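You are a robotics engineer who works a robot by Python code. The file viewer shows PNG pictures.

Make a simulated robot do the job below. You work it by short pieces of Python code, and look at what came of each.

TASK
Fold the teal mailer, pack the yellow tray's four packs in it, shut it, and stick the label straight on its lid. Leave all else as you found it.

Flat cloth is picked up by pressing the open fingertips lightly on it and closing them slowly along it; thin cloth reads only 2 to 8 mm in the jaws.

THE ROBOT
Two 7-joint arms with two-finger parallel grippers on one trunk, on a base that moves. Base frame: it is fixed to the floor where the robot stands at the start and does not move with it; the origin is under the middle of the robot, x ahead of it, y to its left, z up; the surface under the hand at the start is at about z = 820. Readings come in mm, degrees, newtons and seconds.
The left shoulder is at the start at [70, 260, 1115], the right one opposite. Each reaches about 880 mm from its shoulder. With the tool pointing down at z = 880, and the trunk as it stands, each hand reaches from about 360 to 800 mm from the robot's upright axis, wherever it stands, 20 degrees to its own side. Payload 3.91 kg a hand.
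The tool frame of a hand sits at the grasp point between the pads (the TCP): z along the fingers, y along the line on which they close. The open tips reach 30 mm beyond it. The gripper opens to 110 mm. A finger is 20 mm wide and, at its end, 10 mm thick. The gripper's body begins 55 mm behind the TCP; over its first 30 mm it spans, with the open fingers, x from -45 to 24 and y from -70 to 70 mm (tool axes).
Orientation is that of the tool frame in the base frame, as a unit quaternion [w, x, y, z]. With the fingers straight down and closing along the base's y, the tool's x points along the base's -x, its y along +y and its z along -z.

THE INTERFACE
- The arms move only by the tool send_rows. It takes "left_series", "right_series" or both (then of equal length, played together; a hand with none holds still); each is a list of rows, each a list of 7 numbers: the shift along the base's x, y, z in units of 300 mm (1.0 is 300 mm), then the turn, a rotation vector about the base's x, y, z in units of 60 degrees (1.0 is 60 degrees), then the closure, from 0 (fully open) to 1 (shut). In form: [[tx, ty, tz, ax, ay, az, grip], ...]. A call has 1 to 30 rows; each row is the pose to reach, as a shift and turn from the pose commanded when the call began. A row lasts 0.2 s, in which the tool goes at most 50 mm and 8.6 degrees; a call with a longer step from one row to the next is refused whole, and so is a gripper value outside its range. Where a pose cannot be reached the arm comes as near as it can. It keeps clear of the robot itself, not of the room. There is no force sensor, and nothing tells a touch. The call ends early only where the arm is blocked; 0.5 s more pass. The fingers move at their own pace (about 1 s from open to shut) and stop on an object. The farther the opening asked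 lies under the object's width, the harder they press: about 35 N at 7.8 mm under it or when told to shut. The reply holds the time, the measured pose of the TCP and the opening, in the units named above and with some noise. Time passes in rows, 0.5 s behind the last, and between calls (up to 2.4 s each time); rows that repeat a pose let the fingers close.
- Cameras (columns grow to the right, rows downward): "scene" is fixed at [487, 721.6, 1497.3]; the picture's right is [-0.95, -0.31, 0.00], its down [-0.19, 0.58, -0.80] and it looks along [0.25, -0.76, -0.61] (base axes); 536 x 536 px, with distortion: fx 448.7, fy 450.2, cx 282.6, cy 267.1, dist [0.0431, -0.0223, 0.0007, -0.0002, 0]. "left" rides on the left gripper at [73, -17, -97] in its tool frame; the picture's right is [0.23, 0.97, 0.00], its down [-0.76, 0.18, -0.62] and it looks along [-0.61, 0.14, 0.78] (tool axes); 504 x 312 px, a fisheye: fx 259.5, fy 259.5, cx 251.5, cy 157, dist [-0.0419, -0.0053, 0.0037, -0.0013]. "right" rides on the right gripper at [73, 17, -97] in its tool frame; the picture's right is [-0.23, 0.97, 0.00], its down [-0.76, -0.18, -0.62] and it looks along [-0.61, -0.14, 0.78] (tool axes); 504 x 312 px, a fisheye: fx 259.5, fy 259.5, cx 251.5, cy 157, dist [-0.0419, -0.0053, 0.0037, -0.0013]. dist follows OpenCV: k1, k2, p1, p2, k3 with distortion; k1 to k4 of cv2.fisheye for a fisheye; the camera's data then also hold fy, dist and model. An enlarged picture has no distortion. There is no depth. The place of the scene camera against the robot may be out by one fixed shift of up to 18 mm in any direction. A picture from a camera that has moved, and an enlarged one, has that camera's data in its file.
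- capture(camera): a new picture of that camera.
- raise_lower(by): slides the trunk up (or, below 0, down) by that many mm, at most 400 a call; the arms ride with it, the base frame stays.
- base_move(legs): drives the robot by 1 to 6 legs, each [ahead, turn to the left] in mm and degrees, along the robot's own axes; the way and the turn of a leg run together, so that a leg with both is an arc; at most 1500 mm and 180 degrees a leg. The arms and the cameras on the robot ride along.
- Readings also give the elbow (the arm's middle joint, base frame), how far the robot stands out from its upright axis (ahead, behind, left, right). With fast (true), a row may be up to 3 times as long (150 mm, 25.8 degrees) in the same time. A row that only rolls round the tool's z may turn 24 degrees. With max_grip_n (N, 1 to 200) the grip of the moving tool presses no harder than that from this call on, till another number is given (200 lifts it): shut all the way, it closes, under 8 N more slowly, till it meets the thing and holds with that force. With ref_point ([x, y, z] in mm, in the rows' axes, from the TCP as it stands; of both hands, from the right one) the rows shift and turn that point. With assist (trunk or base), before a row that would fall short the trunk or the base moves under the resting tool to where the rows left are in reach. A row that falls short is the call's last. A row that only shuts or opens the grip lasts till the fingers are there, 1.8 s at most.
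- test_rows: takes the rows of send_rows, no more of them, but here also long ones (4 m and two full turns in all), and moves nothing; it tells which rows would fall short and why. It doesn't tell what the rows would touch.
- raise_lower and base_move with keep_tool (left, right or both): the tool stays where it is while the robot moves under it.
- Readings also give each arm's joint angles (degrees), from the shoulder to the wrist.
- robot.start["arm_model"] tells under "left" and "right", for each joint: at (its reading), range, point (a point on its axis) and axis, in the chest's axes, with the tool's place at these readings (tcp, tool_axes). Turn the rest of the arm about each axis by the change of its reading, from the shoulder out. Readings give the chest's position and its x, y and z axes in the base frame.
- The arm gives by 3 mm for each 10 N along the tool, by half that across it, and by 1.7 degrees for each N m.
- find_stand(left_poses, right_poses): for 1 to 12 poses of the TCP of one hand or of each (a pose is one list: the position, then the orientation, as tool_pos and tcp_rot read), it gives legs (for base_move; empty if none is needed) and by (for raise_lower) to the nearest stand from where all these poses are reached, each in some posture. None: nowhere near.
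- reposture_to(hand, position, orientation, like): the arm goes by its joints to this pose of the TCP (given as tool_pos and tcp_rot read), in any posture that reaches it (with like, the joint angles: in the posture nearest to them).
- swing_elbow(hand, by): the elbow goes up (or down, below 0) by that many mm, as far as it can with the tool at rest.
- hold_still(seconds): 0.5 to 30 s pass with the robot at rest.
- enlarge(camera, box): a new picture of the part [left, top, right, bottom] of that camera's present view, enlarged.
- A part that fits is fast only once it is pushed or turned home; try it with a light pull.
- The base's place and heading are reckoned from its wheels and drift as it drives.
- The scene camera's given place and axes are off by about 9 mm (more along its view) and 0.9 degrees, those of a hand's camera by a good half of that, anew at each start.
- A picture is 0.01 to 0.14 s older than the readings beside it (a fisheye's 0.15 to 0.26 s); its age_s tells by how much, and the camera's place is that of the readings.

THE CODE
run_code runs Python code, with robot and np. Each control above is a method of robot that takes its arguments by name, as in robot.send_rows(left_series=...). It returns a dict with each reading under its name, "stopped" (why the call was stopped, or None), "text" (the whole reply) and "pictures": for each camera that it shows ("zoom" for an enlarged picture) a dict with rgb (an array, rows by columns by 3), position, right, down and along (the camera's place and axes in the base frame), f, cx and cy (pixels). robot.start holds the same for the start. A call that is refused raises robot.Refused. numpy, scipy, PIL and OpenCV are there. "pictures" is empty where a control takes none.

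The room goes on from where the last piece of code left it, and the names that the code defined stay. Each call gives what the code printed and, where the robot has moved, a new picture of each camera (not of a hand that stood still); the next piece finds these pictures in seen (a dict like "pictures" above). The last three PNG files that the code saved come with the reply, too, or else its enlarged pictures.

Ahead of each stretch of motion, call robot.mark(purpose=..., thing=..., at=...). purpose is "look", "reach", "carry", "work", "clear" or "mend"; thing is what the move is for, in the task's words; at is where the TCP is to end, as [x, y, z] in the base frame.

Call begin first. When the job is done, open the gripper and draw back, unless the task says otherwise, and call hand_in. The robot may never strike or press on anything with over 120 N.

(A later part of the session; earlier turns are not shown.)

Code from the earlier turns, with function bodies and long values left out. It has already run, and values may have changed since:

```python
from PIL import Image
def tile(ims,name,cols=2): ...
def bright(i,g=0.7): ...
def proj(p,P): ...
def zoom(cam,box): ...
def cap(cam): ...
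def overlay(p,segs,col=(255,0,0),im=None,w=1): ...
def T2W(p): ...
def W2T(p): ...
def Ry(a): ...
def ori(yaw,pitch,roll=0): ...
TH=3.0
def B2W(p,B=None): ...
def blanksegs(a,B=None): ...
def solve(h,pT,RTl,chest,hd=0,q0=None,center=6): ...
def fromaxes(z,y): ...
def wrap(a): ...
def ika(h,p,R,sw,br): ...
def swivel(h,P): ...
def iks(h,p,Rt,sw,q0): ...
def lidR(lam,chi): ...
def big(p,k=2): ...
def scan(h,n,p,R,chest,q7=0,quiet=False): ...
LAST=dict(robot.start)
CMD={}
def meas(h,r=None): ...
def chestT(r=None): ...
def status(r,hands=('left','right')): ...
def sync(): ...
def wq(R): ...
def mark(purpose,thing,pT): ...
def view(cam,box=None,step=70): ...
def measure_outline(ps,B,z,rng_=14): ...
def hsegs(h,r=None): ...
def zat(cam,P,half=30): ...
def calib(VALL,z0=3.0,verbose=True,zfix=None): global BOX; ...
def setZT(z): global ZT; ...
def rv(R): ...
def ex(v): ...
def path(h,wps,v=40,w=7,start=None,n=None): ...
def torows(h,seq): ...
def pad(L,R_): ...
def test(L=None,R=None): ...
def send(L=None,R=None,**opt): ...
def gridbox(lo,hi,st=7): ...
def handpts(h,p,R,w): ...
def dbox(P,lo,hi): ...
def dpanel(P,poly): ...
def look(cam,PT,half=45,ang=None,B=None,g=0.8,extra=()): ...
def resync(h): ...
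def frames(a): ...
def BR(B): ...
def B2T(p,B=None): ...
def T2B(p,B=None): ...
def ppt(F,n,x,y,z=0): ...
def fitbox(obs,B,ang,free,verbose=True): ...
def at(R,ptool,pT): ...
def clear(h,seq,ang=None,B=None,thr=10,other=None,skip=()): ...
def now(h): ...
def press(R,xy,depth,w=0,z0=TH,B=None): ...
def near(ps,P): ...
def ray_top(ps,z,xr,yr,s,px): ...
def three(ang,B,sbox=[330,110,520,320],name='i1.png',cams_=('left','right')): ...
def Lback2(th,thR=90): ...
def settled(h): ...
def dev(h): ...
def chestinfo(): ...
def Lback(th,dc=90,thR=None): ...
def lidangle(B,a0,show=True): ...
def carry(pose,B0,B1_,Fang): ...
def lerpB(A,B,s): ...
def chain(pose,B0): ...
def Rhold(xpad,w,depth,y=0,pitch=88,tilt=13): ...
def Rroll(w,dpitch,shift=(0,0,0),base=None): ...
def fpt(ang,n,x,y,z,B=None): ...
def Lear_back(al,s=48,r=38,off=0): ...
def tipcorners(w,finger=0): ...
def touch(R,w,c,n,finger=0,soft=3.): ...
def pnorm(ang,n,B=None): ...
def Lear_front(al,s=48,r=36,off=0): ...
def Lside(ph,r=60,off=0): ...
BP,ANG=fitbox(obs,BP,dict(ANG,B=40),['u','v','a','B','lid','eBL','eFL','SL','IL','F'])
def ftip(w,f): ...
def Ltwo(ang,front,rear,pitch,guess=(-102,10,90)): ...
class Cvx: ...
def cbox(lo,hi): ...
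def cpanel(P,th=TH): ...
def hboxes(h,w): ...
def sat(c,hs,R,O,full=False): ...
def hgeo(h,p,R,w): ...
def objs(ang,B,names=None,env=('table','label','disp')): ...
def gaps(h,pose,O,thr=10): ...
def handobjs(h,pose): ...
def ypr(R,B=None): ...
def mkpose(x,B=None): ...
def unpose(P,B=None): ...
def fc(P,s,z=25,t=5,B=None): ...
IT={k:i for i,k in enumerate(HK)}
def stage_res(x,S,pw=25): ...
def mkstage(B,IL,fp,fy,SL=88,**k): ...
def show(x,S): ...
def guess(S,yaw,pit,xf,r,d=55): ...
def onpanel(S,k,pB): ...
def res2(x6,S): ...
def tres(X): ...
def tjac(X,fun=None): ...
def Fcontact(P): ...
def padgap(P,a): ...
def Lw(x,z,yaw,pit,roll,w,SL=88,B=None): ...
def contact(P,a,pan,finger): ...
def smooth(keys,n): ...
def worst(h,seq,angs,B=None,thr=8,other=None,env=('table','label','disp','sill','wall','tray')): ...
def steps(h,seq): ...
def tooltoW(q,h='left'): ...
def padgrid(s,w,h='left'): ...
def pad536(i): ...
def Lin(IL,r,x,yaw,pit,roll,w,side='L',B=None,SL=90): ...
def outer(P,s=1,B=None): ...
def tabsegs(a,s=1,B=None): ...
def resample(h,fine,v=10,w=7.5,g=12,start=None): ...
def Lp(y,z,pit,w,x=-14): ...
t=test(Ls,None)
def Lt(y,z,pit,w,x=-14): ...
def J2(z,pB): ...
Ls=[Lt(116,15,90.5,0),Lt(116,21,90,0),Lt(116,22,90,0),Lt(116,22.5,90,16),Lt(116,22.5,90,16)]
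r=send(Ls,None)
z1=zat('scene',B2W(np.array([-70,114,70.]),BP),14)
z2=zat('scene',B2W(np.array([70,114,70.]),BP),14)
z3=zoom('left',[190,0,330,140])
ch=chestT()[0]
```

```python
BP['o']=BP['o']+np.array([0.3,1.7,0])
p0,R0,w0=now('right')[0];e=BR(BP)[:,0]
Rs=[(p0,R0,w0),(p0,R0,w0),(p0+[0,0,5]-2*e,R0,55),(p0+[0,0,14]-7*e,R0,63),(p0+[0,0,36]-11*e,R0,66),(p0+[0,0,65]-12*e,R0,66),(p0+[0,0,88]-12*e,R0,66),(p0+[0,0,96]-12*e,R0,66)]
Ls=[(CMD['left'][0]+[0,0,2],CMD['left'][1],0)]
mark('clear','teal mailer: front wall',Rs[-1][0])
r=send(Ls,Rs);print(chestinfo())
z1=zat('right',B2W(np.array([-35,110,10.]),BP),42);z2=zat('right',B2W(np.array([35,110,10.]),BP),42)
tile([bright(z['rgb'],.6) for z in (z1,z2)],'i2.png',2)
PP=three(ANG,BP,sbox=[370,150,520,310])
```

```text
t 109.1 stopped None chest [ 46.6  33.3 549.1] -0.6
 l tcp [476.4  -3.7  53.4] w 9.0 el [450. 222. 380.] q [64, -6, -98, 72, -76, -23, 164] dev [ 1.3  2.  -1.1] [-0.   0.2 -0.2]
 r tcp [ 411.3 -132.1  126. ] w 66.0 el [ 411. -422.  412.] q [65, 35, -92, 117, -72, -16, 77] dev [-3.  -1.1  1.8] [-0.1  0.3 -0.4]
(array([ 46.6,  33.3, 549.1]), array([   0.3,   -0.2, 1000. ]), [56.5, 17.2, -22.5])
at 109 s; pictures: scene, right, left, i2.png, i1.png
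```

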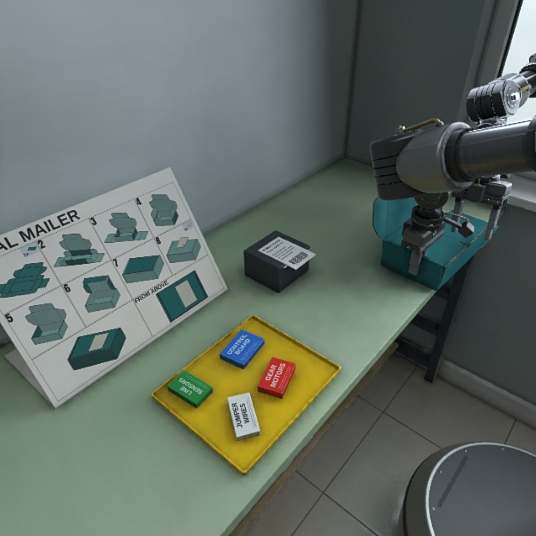

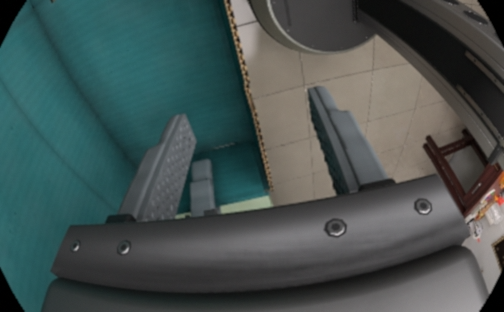

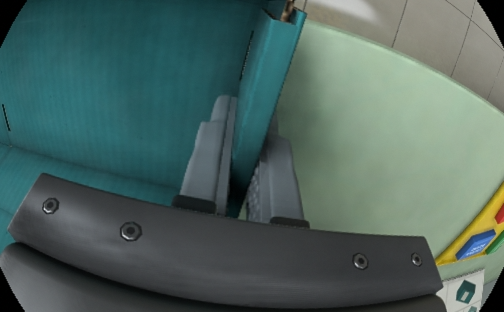

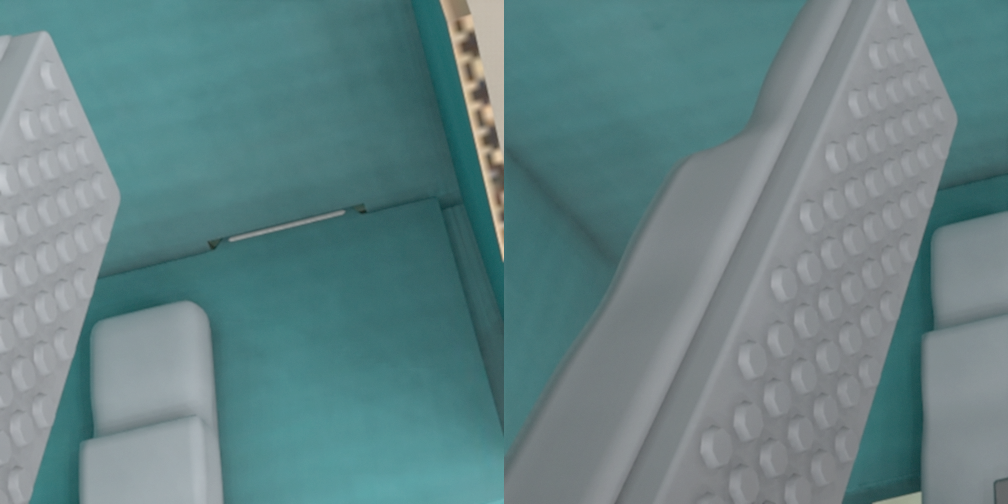

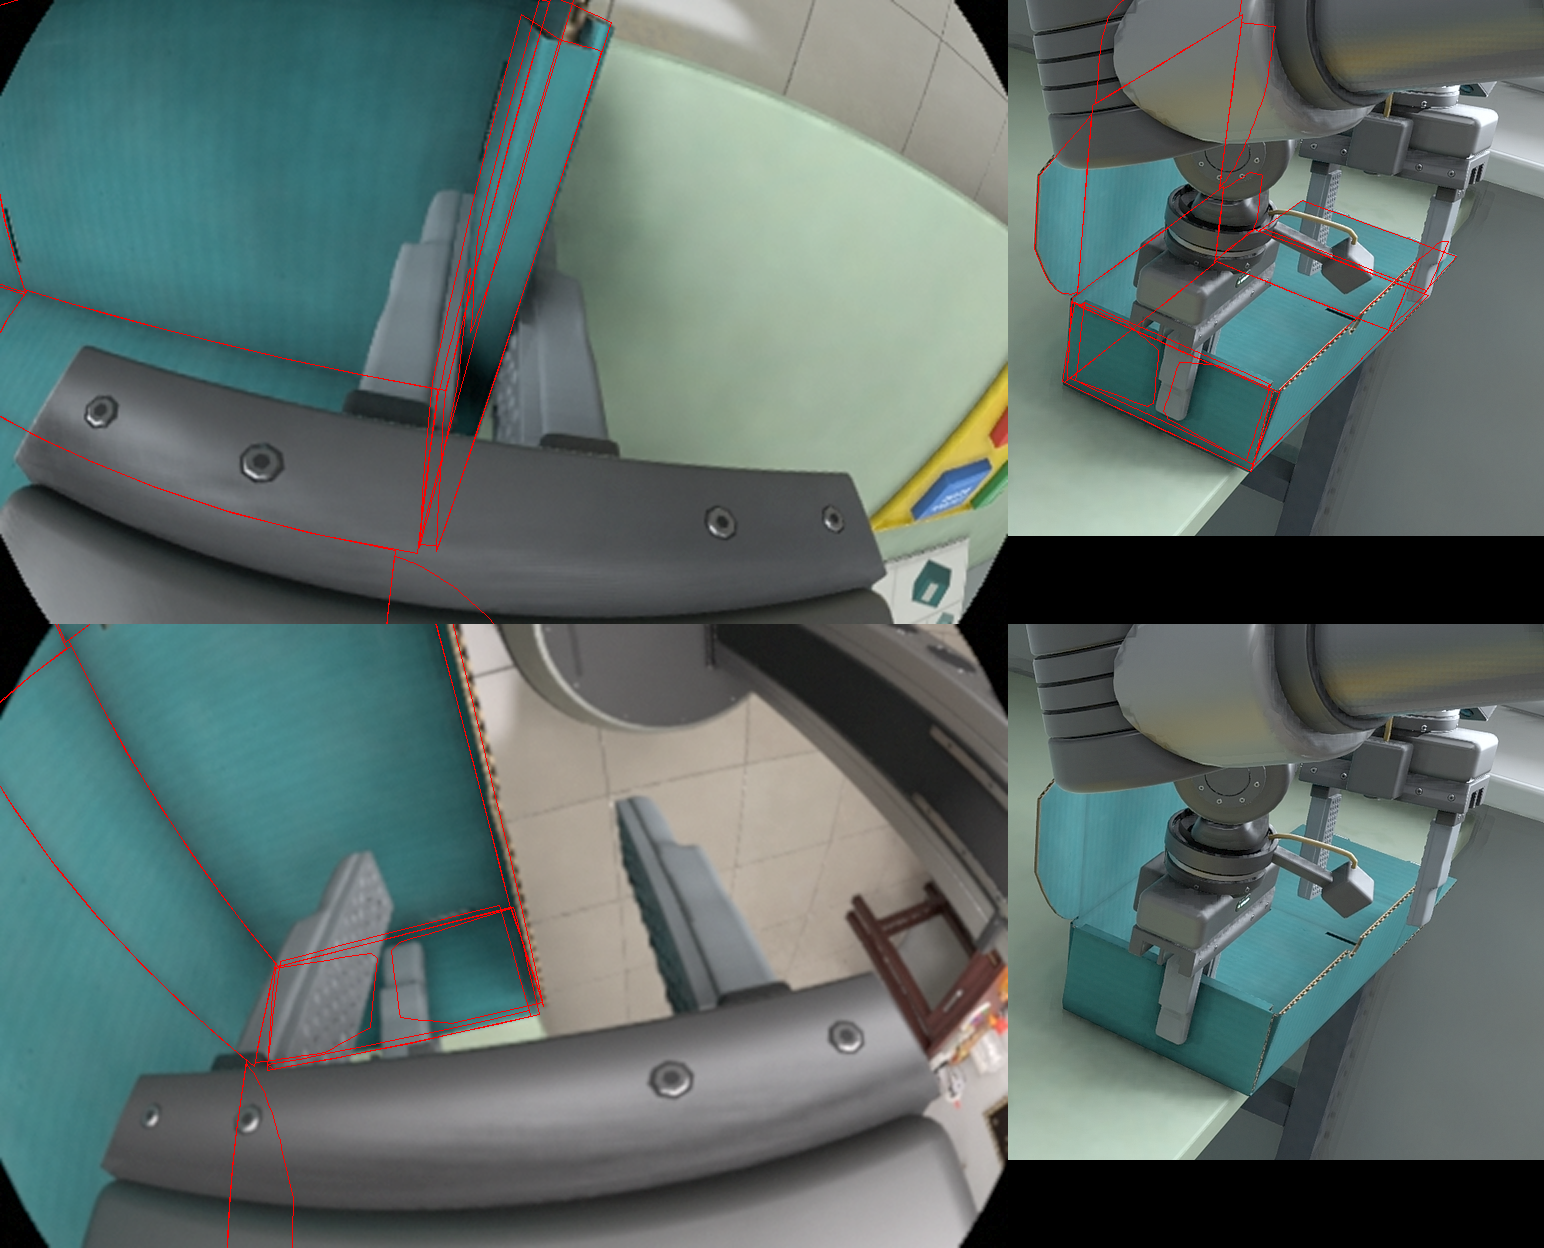

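```python
resync('right');ANG.update(F=84.5)
B2=dict(o=np.array([462,60,0.]),a=0.)
pL,RL,_=now('left')[0];pLb=T2B(pL,BP);RLb=BR(BP).T@RL
n=11;ss=(1-np.cos(np.pi*np.arange(1,n+1)/n))/2;Bs=[lerpB(BP,B2,s) for s in ss]
Ls=[(B2T(pLb,b)+[0,0,1.0],BR(b)@RLb,0) for b in Bs];Ls+=[(Ls[-1][0]-[0,0,3],Ls[-1][1],0),(Ls[-1][0]-[0,0,5.5],Ls[-1][1],0)]
def tp(tip,R,w=0,B=None): B=B or BP;R=BR(B)@R;return B2T(tip,B)-30*R[:,2],R,w
Rs=path('right',[((425,-150,128),ori(88,66,0),40),((470,-185,112),ori(82,50,0),5),tp((92,-225,62),ori(78,37,0),0,B2)],v=22,w=5,n=14)
L_,R_=pad(Ls,Rs);steps('left',Ls);steps('right',Rs)
worst('right',R_,ANG,B=Bs,other=L_,thr=15);worst('left',L_,ANG,B=Bs,thr=5);print(test(Ls,Rs))
ch=chestT()[0]
for nme,P in (('Lear0',tp((-48,-195,10),ori(-90,77,0),0,B2)),('Lear0b',tp((-48,-195,10),ori(-80,72,0),0,B2)),('Lear1',tp((0,-102,3),ori(-90,77,0),0,B2))): scan('left',nme,P[0],P[1],ch)
```

```text
max step 25.9 0.3
max step 18.2 3.8
right 14 rows clear
left 14 rows {'tip+:eFL': (-1.5, 0), 'sh+:eFL': (-1.5, 0), 'tip-:eFL': (-1.5, 0), 'sh-:eFL': (-1.5, 0), 'tip+:SL': (-6.1, 0), 'sh+:SL': (-7.0, 0), 'tip-:SL': (2.2, 11), 'sh-:SL': (2.9, 12), 'sh+:spL': (-5.5, 0), 'sh-:spL': (-0.8, 0), 'tip+:IL': (0.1, 0), 'sh+:IL': (-0.8, 0), 'tip-:IL': (-4.0, 11), 'sh-:IL': (-3.3, 12)}
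every row is in reach
l Lear0        sw 10..110 (ev 147..) best 70 m9 q[49, -14, -85, 64, -69, -38, 65] el [389. 169. 316.]
l Lear0b       sw 10..110 (ev 167..) best 60 m13 q[42, -10, -77, 71, -65, -47, 66] el [368. 198. 281.]
l Lear1        sw 0..110 (ev 180..) best 90 m21 q[59, -2, -98, 76, -61, -24, 70] el [438. 252. 352.]
at 109 s; pictures: scene
```

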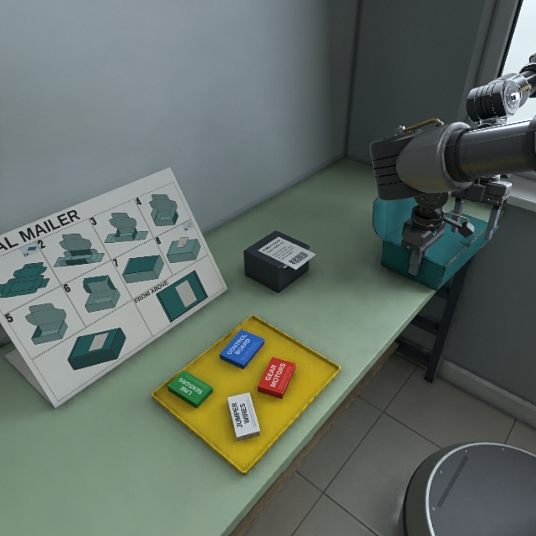

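```python
mark('carry','teal mailer',Ls[-1][0])
r=send(Ls,Rs);print(chestinfo());BP=dict(o=B2['o'].copy(),a=0.)
PP=three(ANG,BP,sbox=[320,160,500,340])
```

```text
t 112.5 stopped None chest [ 45.5  33.7 548.9] -0.6
 l tcp [448.8 174.3  53.7] w 9.0 el [443. 401. 385.] q [65, 21, -103, 101, -73, -27, 169] dev [ 1.  -0.   3.7] [-0.   0.1 -0. ]
 r tcp [ 549.3 -188.    78. ] w 0.1 el [ 320. -487.  363.] q [47, 47, -81, 84, -30, 19, 37] dev [ 0.2  0.4 -2.1] [0.3 0.1 0.1]
(array([ 45.5,  33.7, 548.9]), array([  -0.9,   -0. , 1000. ]), [56.5, 17.2, -22.5])
at 113 s; pictures: scene, right, left, i1.png
```

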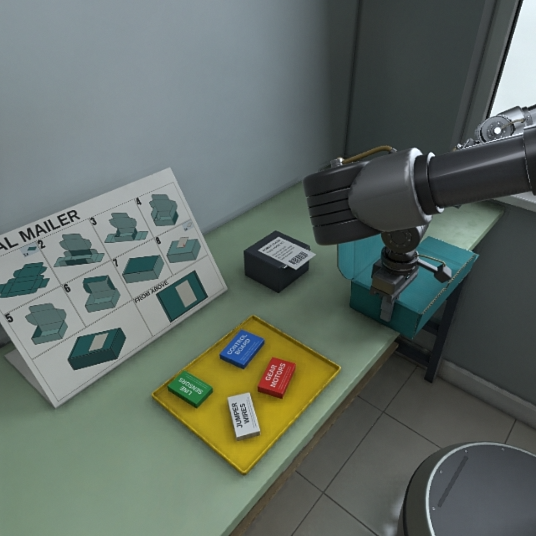

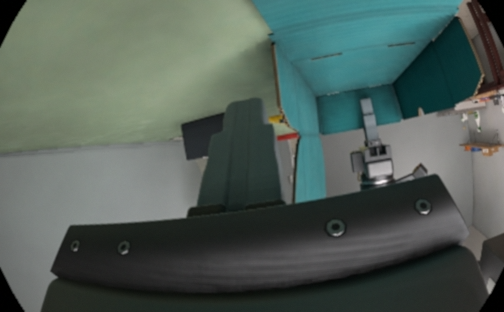

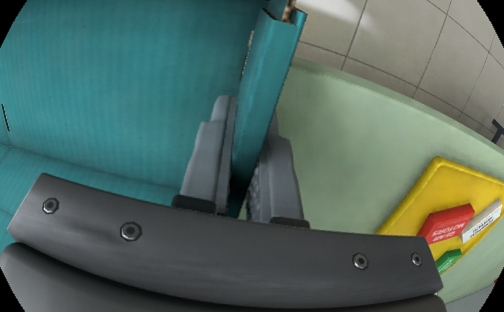

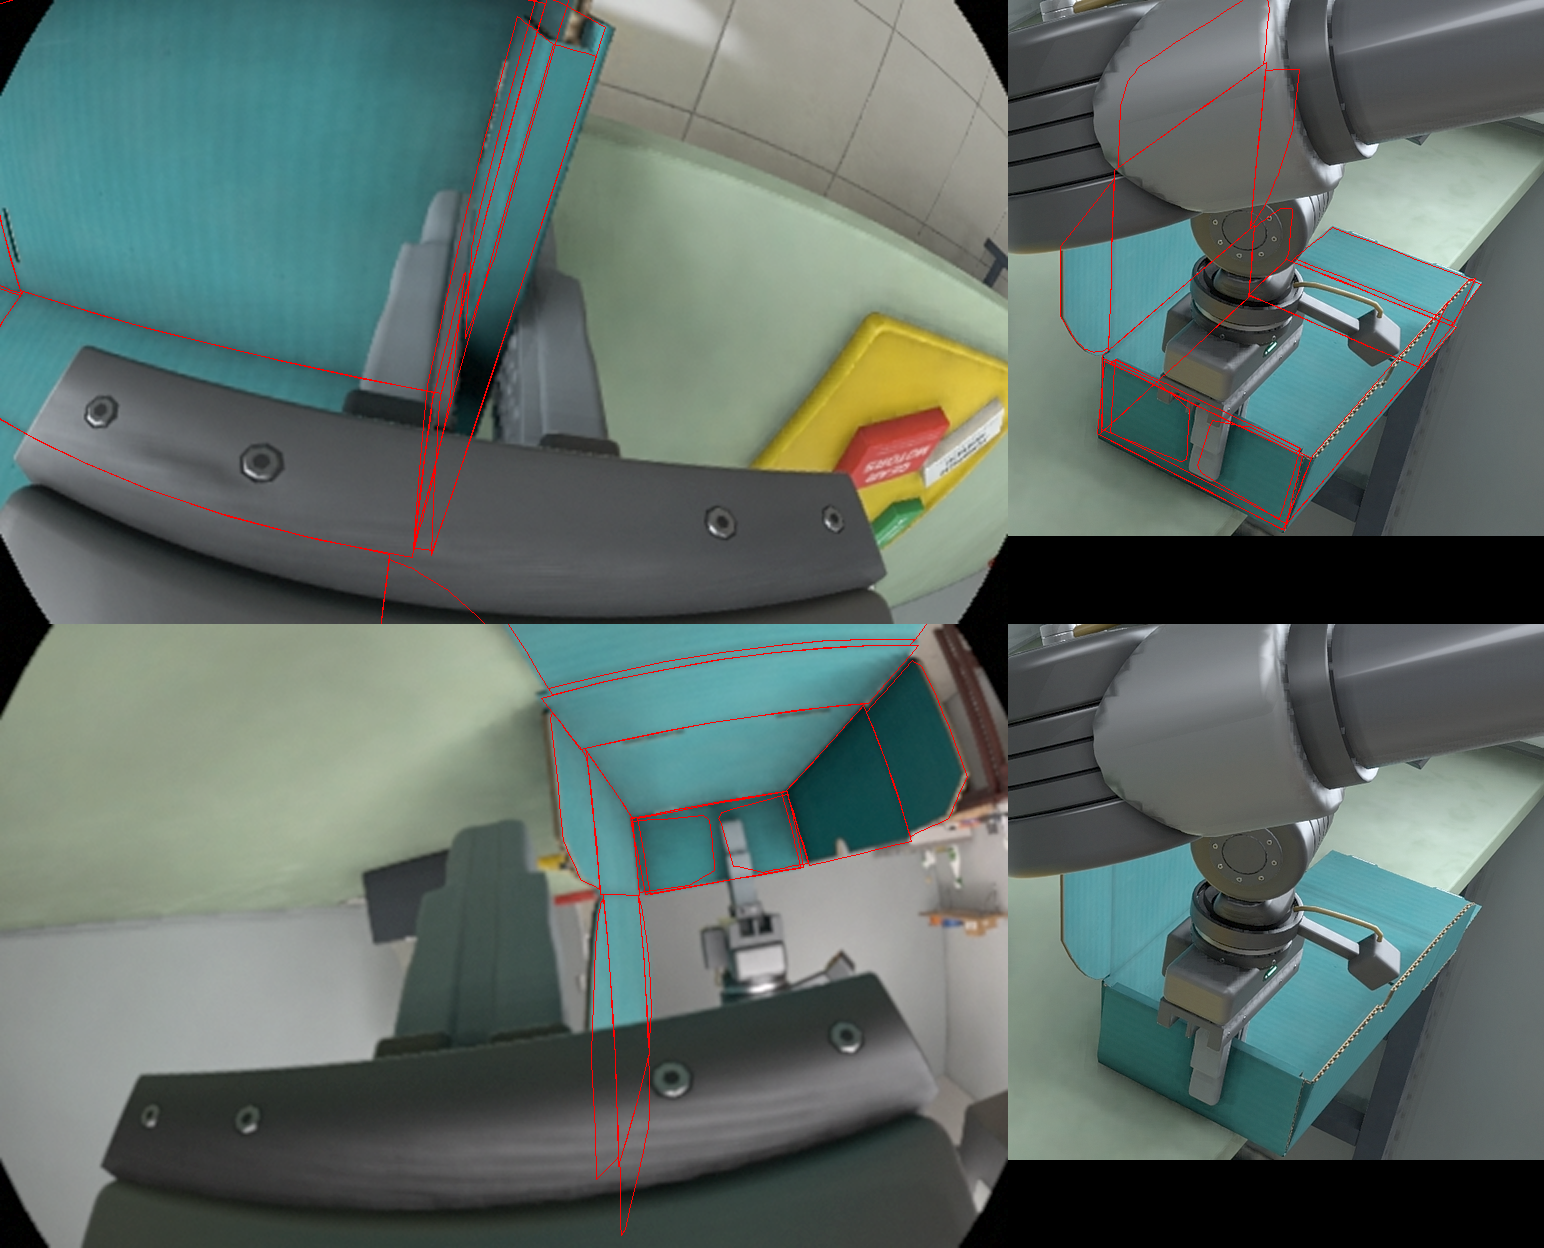

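```python
z1=zat('right',B2W(np.array([0,110,30.]),BP),48);z2=zoom('right',[335,20,465,100])
tile([bright(z['rgb'],.55) for z in (z1,z2)],'i2.png',2)
def push_to(h,P,O,n,parts=('tip+','tip-','sh+','sh-'),gap=0):
    """shift the pose along n until these parts just meet O"""
    ii=[IT[k] for k in parts];f=lambda s:sat(*hgeo(h,P[0]+s*n,P[1],P[2]),O)[ii].min()-gap
    s=-45.
    for k in range(60):
        d=f(s)
        if d<0.05:break
        s+=d
    return P[0]+s*n,P[1],P[2]
resync('right')
def Rear(ph,r=48,zz=36):
    a=dict(ANG,eBR=ph);R=ori(np.interp(ph,[0,60,112],[78,74,64]),np.interp(ph,[0,112],[36,40]),0)
    c=fpt(a,'eBR',75+zz,-114.3-r,0);n=pnorm(a,'eBR');R=BR(BP)@R
    return push_to('right',(c-30*R[:,2],R,0),objs(a,BP,('eBR',),env=())['eBR'],n)
phs=[0,10,25,40,55,70,85,100,112]
E=[Rear(p) for p in phs]
for p,P in zip(phs,E): print(p,fc(P,0,30,0).round(),gaps('right',P,objs(dict(ANG,eBR=p),BP),14))
Rpress=lambda d:tp((-18,-243,TH+7.1+5-d),ori(48,45,0))
print(gaps('right',Rpress(0),objs(ANG,BP),14))
```

```text
0 [ 103. -162.   35.] {'tip+:eBR': 8.2, 'sh+:eBR': 0.0}
10 [  91. -165.   36.] {'tip+:eBR': 6.4, 'sh+:eBR': 0.0}
25 [  74. -165.   38.] {'tip+:eBR': 3.6, 'sh+:eBR': 0.0, 'tip-:eBR': 13.4}
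40 [  59. -160.   39.] {'tip+:eBR': 0.0, 'sh+:eBR': 1.0, 'tip-:eBR': 9.0}
55 [  47. -153.   41.] {'tip+:eBR': -0.0, 'sh+:eBR': 5.6, 'tip-:eBR': 7.7}
70 [  38. -143.   42.] {'tip+:eBR': -0.0, 'sh+:eBR': 9.4, 'tip-:eBR': 6.1}
85 [  32. -130.   42.] {'tip+:eBR': -0.0, 'sh+:eBR': 12.7, 'tip-:eBR': 4.3}
100 [  30. -116.   42.] {'tip+:eBR': -0.0, 'tip-:eBR': 2.4}
112 [  31. -104.   42.] {'tip+:eBR': -0.0, 'tip-:eBR': 0.7}
{'tip+:IR': 5.0, 'tip-:IR': 5.0, 'tip+:table': 8.0, 'tip-:table': 8.0}
at 113 s; pictures: i2.png
```

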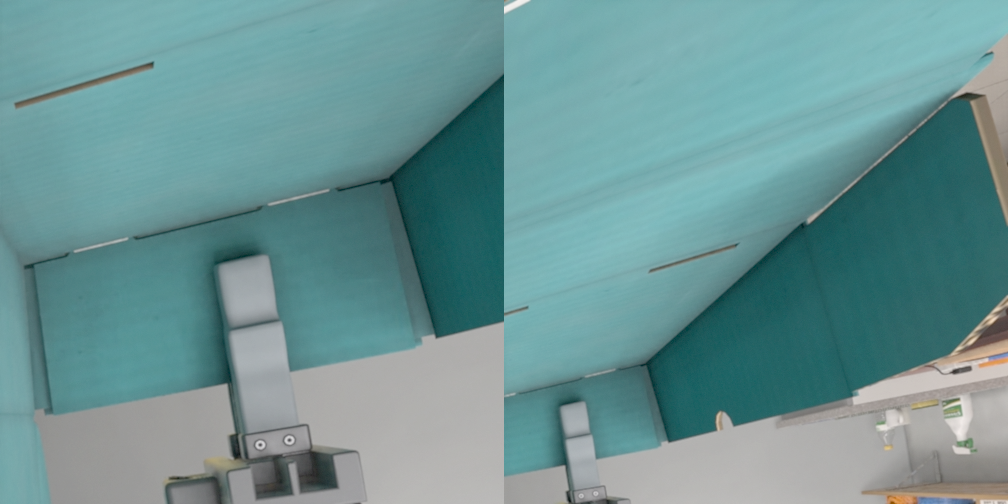

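```python
zA=zat('right',B2W(np.array([0,110,3.]),BP),42)
pL,RL,_=now('left')[0];print(T2B(pL,BP).round(1),ypr(RL).round(1))
zt=lambda z,y=114.3,x=-14:B2T((x,y,z+30),BP)
Ls=[(pL+[0,0,4],RL,20),(zt(28),RL,20),(zt(52,x=-11),RL,20),(zt(76,x=-7),RL,17),(zt(82,113.5,-4),RL,0),(zt(82,113,-4),RL,0),(zt(77,113,-4),RL,0),(zt(72,113,-4),RL,0),(zt(68,113,-4),RL,0),(zt(65,113,-4),RL,0)]
steps('left',Ls);t=test(Ls,None);print(t);assert 'every row' in t
mark('work','teal mailer: press the left wall top down',Ls[-1][0])
r=send(Ls,None);print(chestinfo())
zB=zat('right',B2W(np.array([0,110,3.]),BP),42)
up=lambda z:np.array(Image.fromarray(bright(z['rgb'],.55)[150:350]).resize((1512,600),Image.LANCZOS))
tile([up(zA),up(zB)],'i2.png',1)
```

```text
[-14.2 114.3  50. ] [-90.  90. -90.]
max step 24.3 0.0
left hand would fall short: row 4, 5, 6, 7 (row 4: joint 5, 7 at its end (1 is at the shoulder); short by 12.0 mm and 0.0 degrees; another posture of the arm reaches the last pose; with assist the robot looks for a place from which the rows are in reach)
Traceback (most recent call last):
  File "code112", line 5, in <module>
    steps('left',Ls);t=test(Ls,None);print(t);assert 'every row' in t
                                                     ^^^^^^^^^^^^^^^^
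AssertionError
at 113 s; pictures: scene, 500_zoom.png
```

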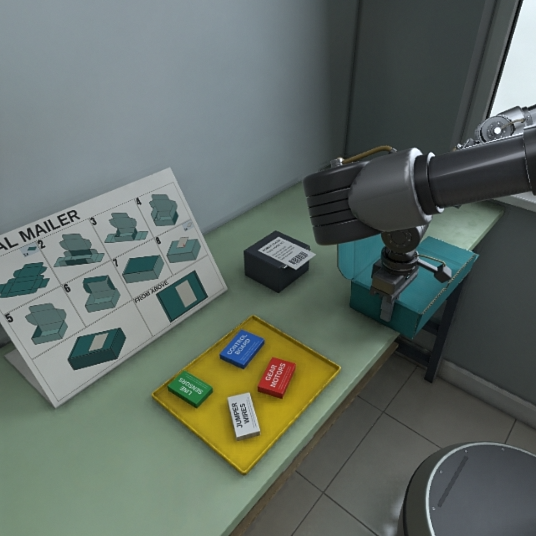

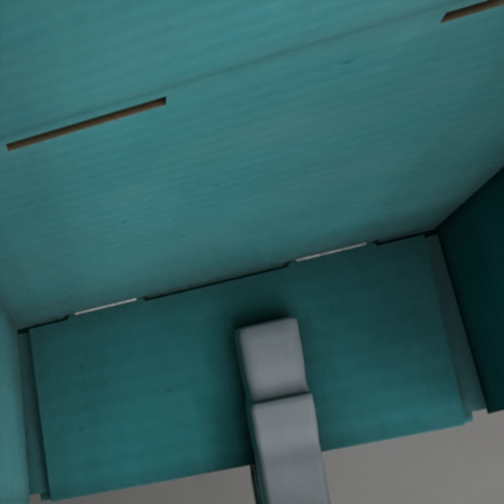

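```python
Ro=lambda ro,p=90:BR(BP)@ori(-90,p,ro)
Ls=[(pL+[0,0,4],RL,28),(zt(27),Ro(-84),30),(zt(48,x=-11),Ro(-76),30),(zt(72,x=-7),Ro(-68),30),(zt(82,113.5,-4),Ro(-60),14),(zt(83,113,-4),Ro(-53),0),(zt(78,113,-4),Ro(-50),0),(zt(73,113,-4),Ro(-50),0),(zt(69,113,-4),Ro(-50),0),(zt(65.5,113,-4),Ro(-50),0)]
steps('left',Ls);t=test(Ls,None);print(t);assert 'every row' in t
mark('work','teal mailer: press the left wall top down',Ls[-1][0])
r=send(Ls,None);print(chestinfo())
zB=zat('right',B2W(np.array([0,110,3.]),BP),42)
up=lambda z:np.array(Image.fromarray(bright(z['rgb'],.55)[190:390]).resize((1512,600),Image.LANCZOS))
tile([up(zA),up(zB)],'i2.png',1)
```

```text
max step 24.3 8.0
every row is in reach
t 114.7 stopped None chest [ 43.6  32.8 548.9] -0.6
 l tcp [459.4 173.5 103. ] w 0.0 el [471. 392. 448.] q [76, 20, -109, 107, -71, -20, 137] dev [1.4 0.5 7.5] [ 0.2 -0.1  0.3]
(array([ 43.6,  32.8, 548.9]), array([  -2.1,   -0.4, 1000. ]), [56.5, 17.2, -22.5])
at 115 s; pictures: scene, left, i2.png
```

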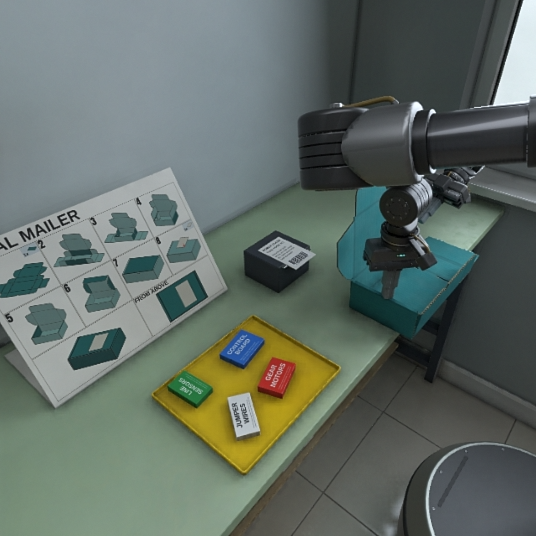

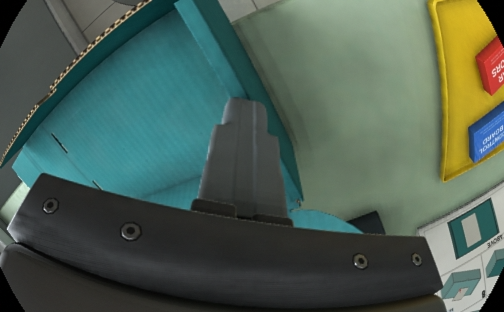

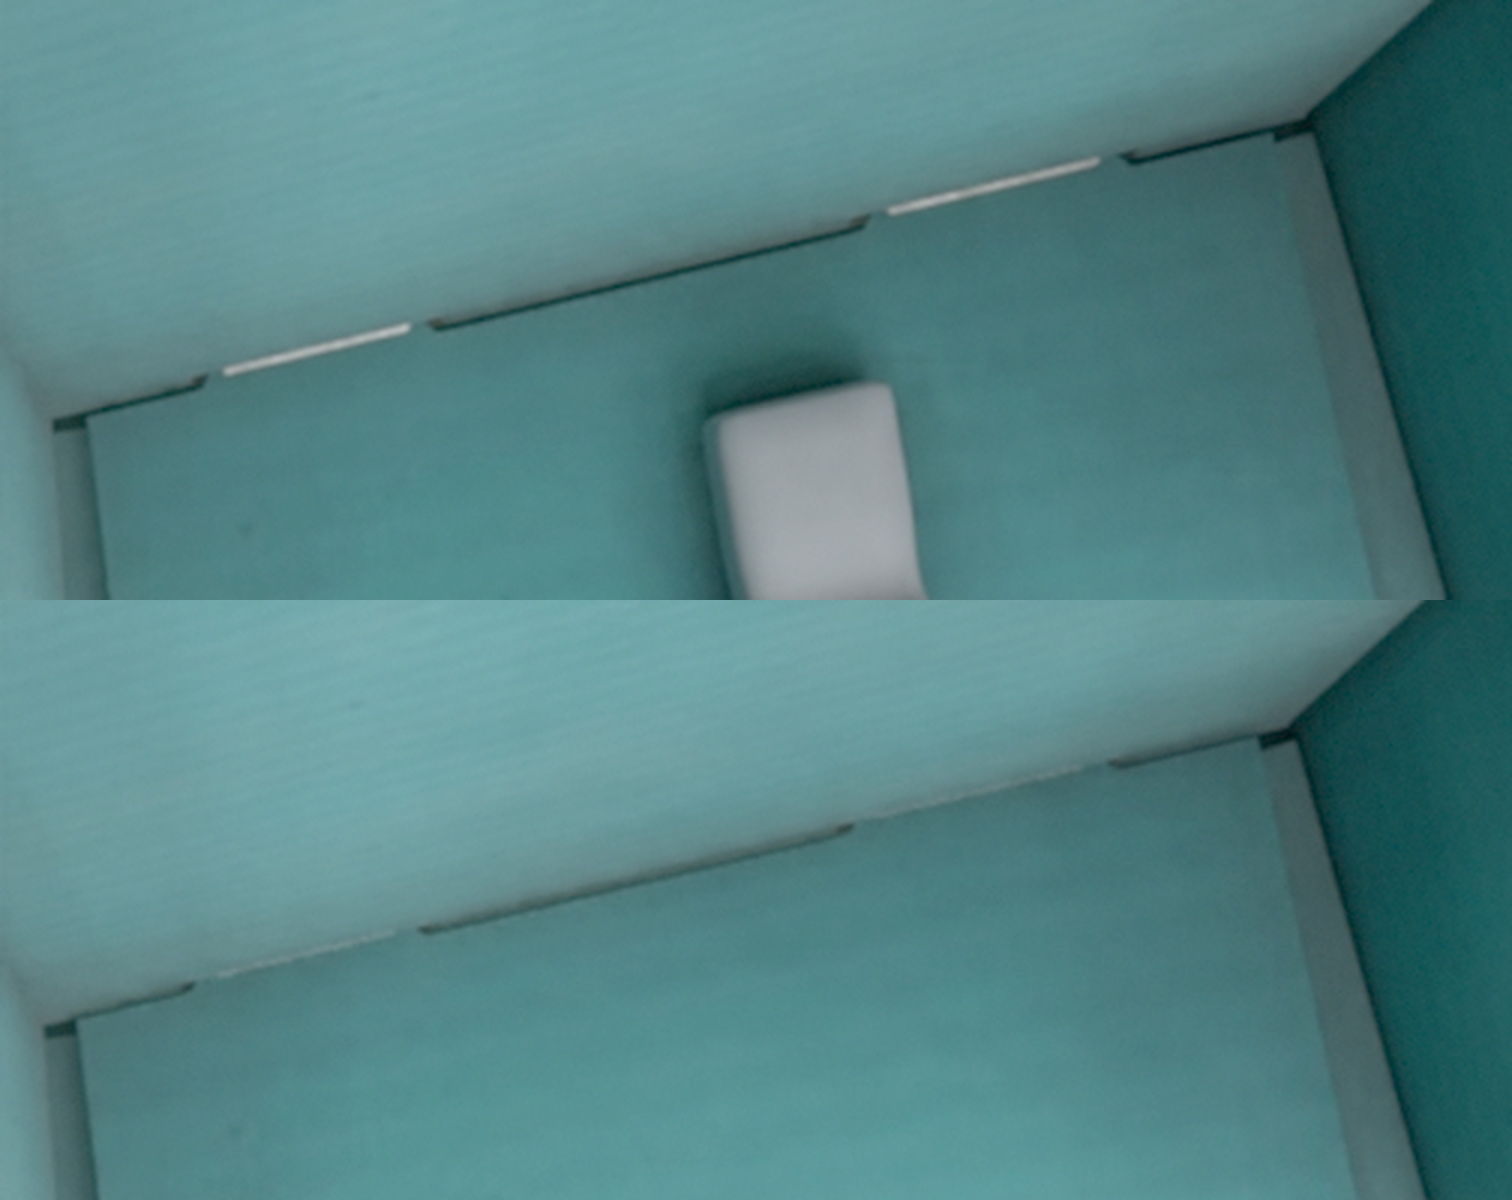

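```python
Ls=[(zt(63,113,-4),Ro(-50),0),(zt(60.5,113,-4),Ro(-50),0)]
r=send(Ls,None);print(chestinfo())
zC=zat('right',B2W(np.array([0,110,3.]),BP),42)
z1=zat('scene',B2W(np.array([-70,114,70.]),BP),14);z3=zoom('left',[160,0,260,100])
tile([up(zB),up(zC)],'i2.png',1);tile([bright(z1['rgb'],.6),bright(z3['rgb'],.6)],'i1.png')
```

```text
t 115.8 stopped None chest [ 42.5  32.4 549.8] -0.6
 l tcp [459.1 172.3 102.8] w 0.0 el [469. 391. 449.] q [75, 20, -109, 107, -71, -20, 137] dev [ 1.1 -0.7 12.3] [ 0.3 -0.3  0.2]
(array([ 42.5,  32.4, 549.8]), array([  -2.7,   -0.8, 1000. ]), [56.5, 17.2, -22.5])
at 116 s; pictures: scene, i2.png, i1.png
```

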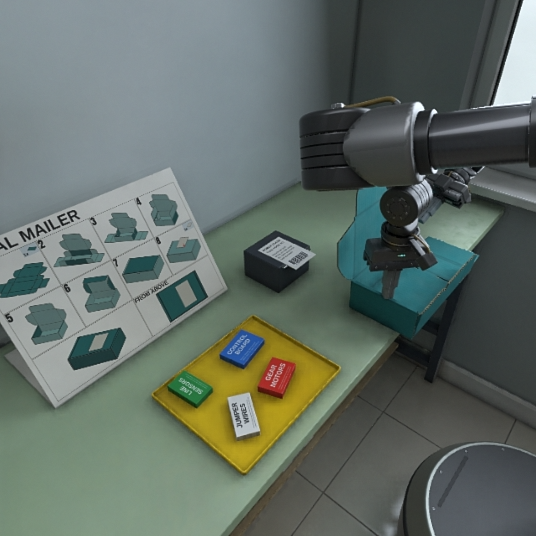

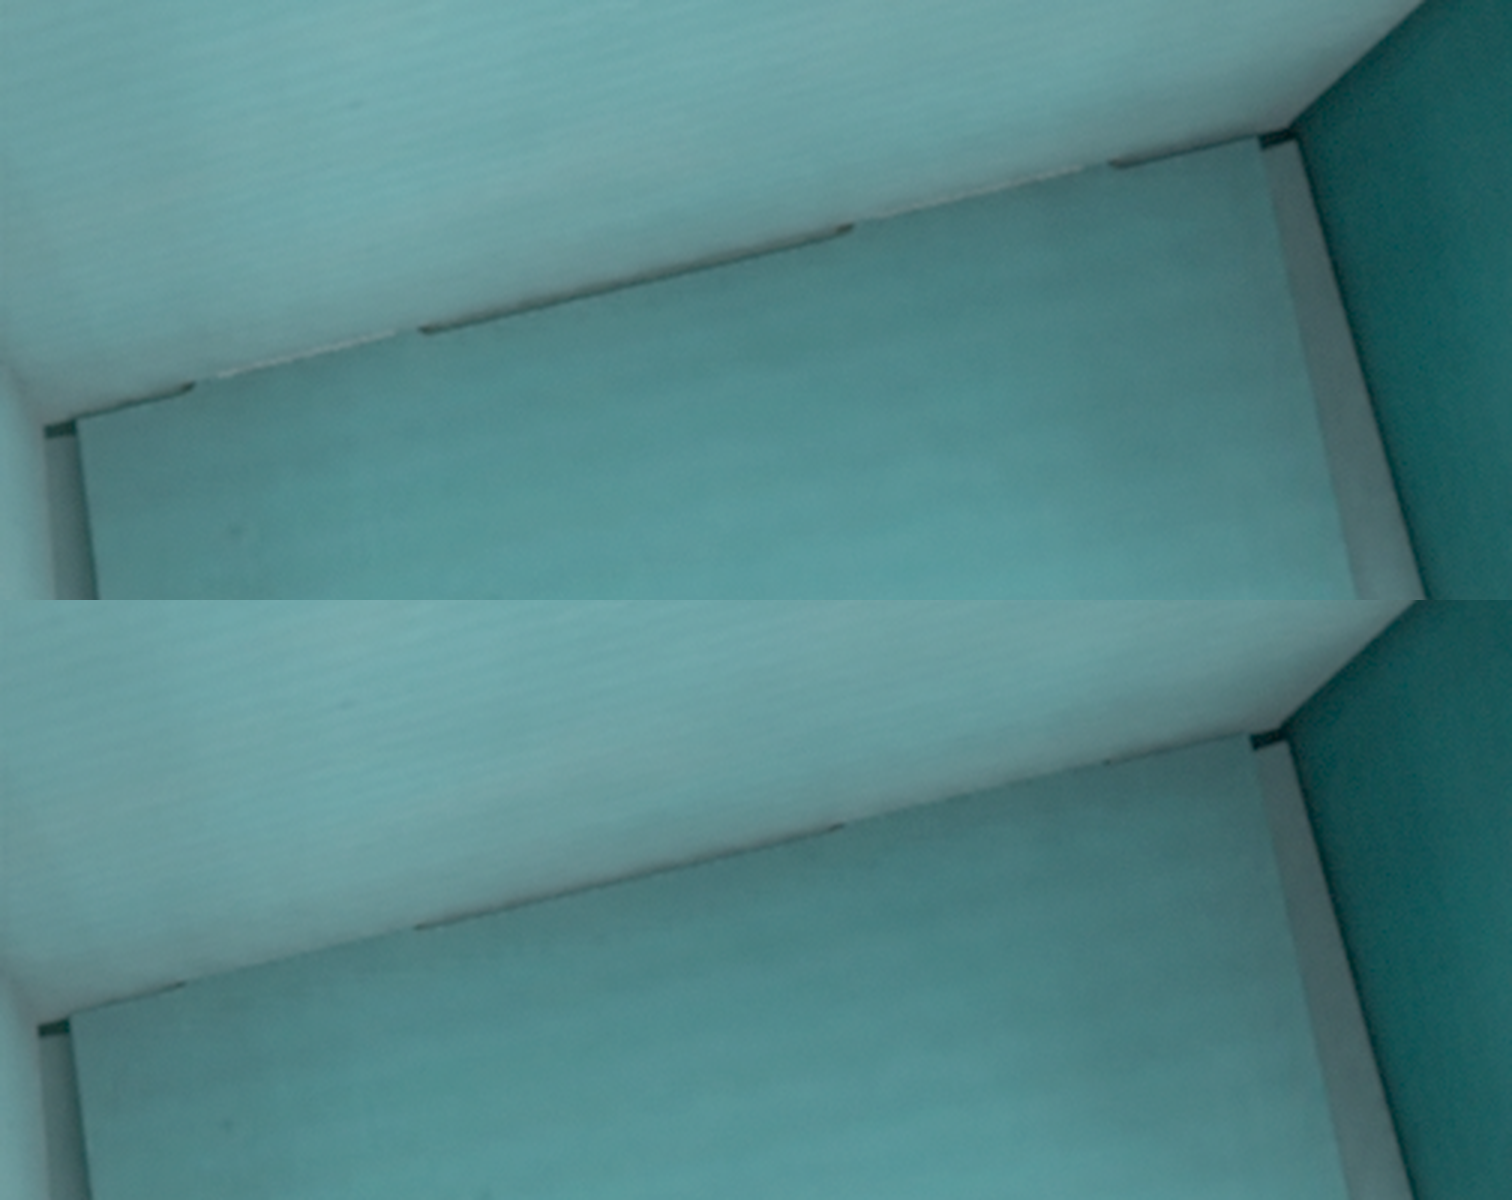

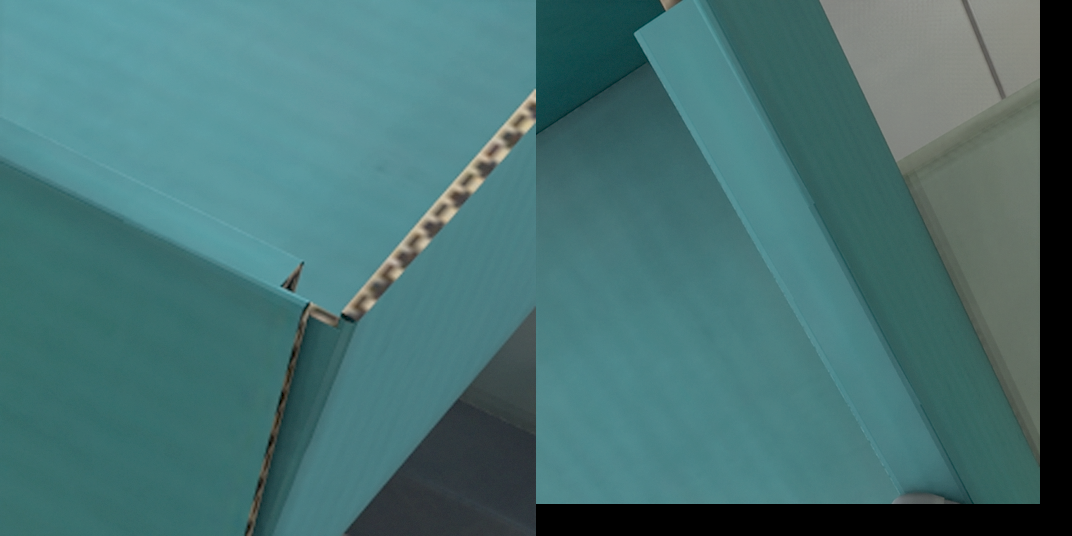

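```python
Rs=path('right',[tp((104,-186,42),ori(78,36,0)),(E[0][0]+[2,0,0],E[0][1],0)]+[e for e in E[1:]],v=16,w=5)
Rs+=path('right',[tp((22,-132,44),ori(62,41,0)),tp((2,-188,40),ori(55,43,0)),Rpress(-8)+(20,),Rpress(3)+(8,),Rpress(9.5)+(5,)],v=28,w=5,start=Rs[-1])
Ls=[(zt(65,113,-4),Ro(-50),0)]
steps('right',Rs);worst('right',Rs,dict(ANG,eBR=112),other=Ls,thr=10);t=test(Ls,Rs);print(t);assert 'every row' in t
mark('work','teal mailer: back right ear in',Rs[-1][0])
r=send(Ls,Rs);print(chestinfo());ANG.update(eBR=52)
PP=three(ANG,BP,sbox=[320,160,500,340])
```

```text
max step 28.3 3.6
right 21 rows {'tip+:eBR': (-0.0, 11), 'tip-:eBR': (0.7, 11), 'tip+:IR': (-4.5, 20), 'tip-:IR': (-4.5, 20), 'tip+:table': (-1.5, 20), 'tip-:table': (-1.5, 20)}
every row is in reach
t 120.3 stopped None chest [ 44.5  33.4 549.4] -0.6
 l tcp [459.1 172.  102.9] w 0.0 el [474. 391. 453.] q [76, 20, -110, 107, -70, -20, 137] dev [ 1.1 -1.   7.9] [ 0.2 -0.3  0.2]
 r tcp [ 429.9 -198.5   30.2] w 0.1 el [ 203. -520.  330.] q [22, 56, -78, 109, -2, -21, 46] dev [0.  0.3 3.3] [ 0.2 -0.3 -0.1]
(array([ 44.5,  33.4, 549.4]), array([  -1.6,   -0.5, 1000. ]), [56.5, 17.2, -22.5])
at 120 s; pictures: scene, right, i1.png
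```

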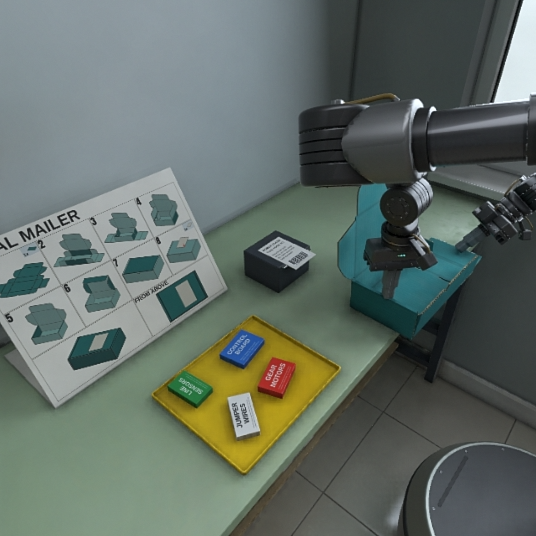

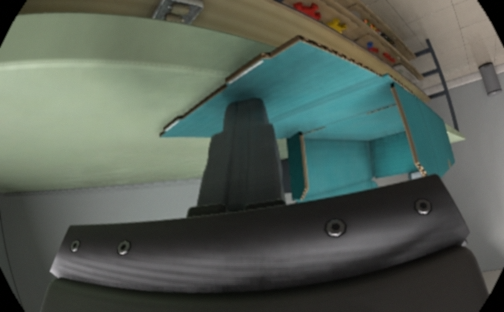

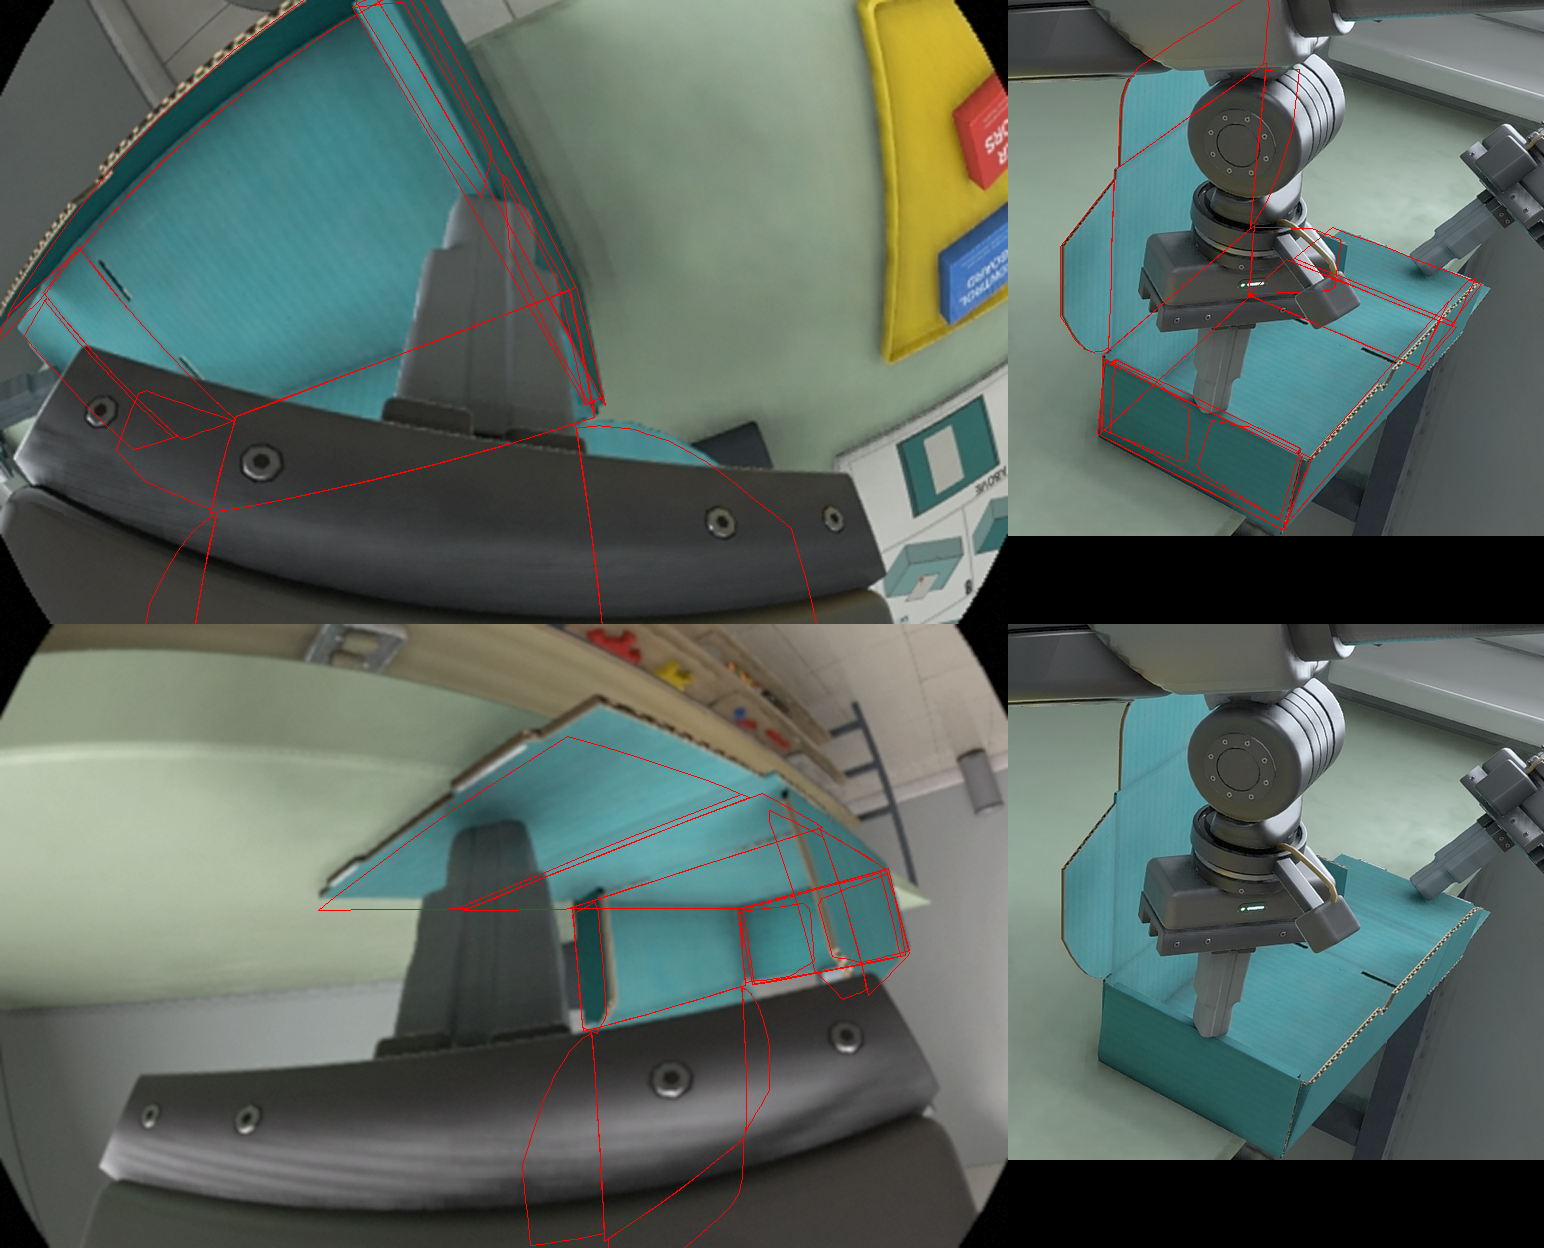

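```python
pr,ps=PP['right'],PP['scene']
obs=[(pr,'IR',(-69.5,-264.3,1.5),(598,73)),(pr,'IR',(69.5,-264.3,1.5),(321,269)),(pr,'SR',(-77,-188.5,1.5),(775,151)),(pr,'eBR',(83,-186,0),(598,270)),(pr,'eBR',(128,-186,0),(612,374)),(pr,'eFR',(-83,-186,0),(786,171)),(pr,'eFR',(-128,-186,0),(840,329)),
(ps,'SL',(-77,117.3,-1.5),(276,531)),(ps,'SL',(77,117.3,-1.5),(91,436)),(ps,'SR',(-77,-188.5,1.5),(481,289))]
obs=obs[:-1]
BP,A_=fitbox(obs,BP,ANG,['u','v','a','eBR','eFR']);ANG=A_
def elbows(h,seq):
    q=np.array(LAST[h+'_joint angles'],float);ch=chestT()[0];out=[]
    for p,R,w in seq:
        q,e,a,P=solve(h,p,R,ch,0,q,center=0);out.append(np.r_[P[3],q,e])
    return np.array(out)
print(elbows('right',[now('right')[0]]).round())
s=cap('scene');el=np.array(LAST['right_elbow']);print(proj(s,el))
for u in (100,200,300,400,500): print(u,[proj(s,T2W(np.array([u,-514,z]))).round() for z in (68,330)])
```

```text
{'u': 458.7, 'v': 57.6, 'a': -1.3, 'eBR': 50.8, 'eFR': -1.0} res [4.2 6.2 5.  6.2 6.9 5.3 3.4 0.7 2.7]
[[ 208. -523.  331.   22.   56.  -78.  109.   -2.  -20.   46.    0.]]
[650.01 111.53]
100 [array([647., 224.]), array([705., 122.])]
200 [array([602., 211.]), array([651., 113.])]
300 [array([561., 200.]), array([602., 104.])]
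400 [array([523., 189.]), array([558.,  96.])]
500 [array([489., 179.]), array([517.,  89.])]
at 120 s; pictures: none, as the robot has not moved
```

```python
BP=dict(o=np.array([461.,60.,0]),a=-1.2)
pr=big(cap('right'));edge=[T2W(np.array([[421.5,v,z] for v in np.linspace(-400,400,17)])) for z in (0,-25)]
im=overlay(pr,blanksegs(ANG,BP),im=bright(pr['rgb'],.8));im=overlay(pr,edge,col=(255,255,0),im=im);im=overlay(pr,hsegs('right')[:24],col=(0,0,255),im=im)
z=zoom('scene',[420,220,510,310]);im2=overlay(z,blanksegs(ANG,BP),im=bright(z['rgb']));im2=overlay(z,edge,col=(255,255,0),im=im2);im2=overlay(z,hsegs('right'),col=(0,0,255),im=im2)
tile([im,im2],'i1.png');print(W2T(pr['position']),meas('right')[0])
```

```text
[ 338.27 -271.28   46.5 ] [ 429.86 -198.49   30.16]
at 120 s; pictures: none, as the robot has not moved
```

```python
import os;print(os.getcwd(),os.listdir('.')[:20]);tile([im,im2],'j1.png')
```

```text
/workdir/runs/start0 ['i1.png', 'now.json', '.link', 'i3.png', '.new', '.mark', '.shown', 'i2.png', 'printed.txt', 'pics']
at 120 s; pictures: none, as the robot has not moved
```

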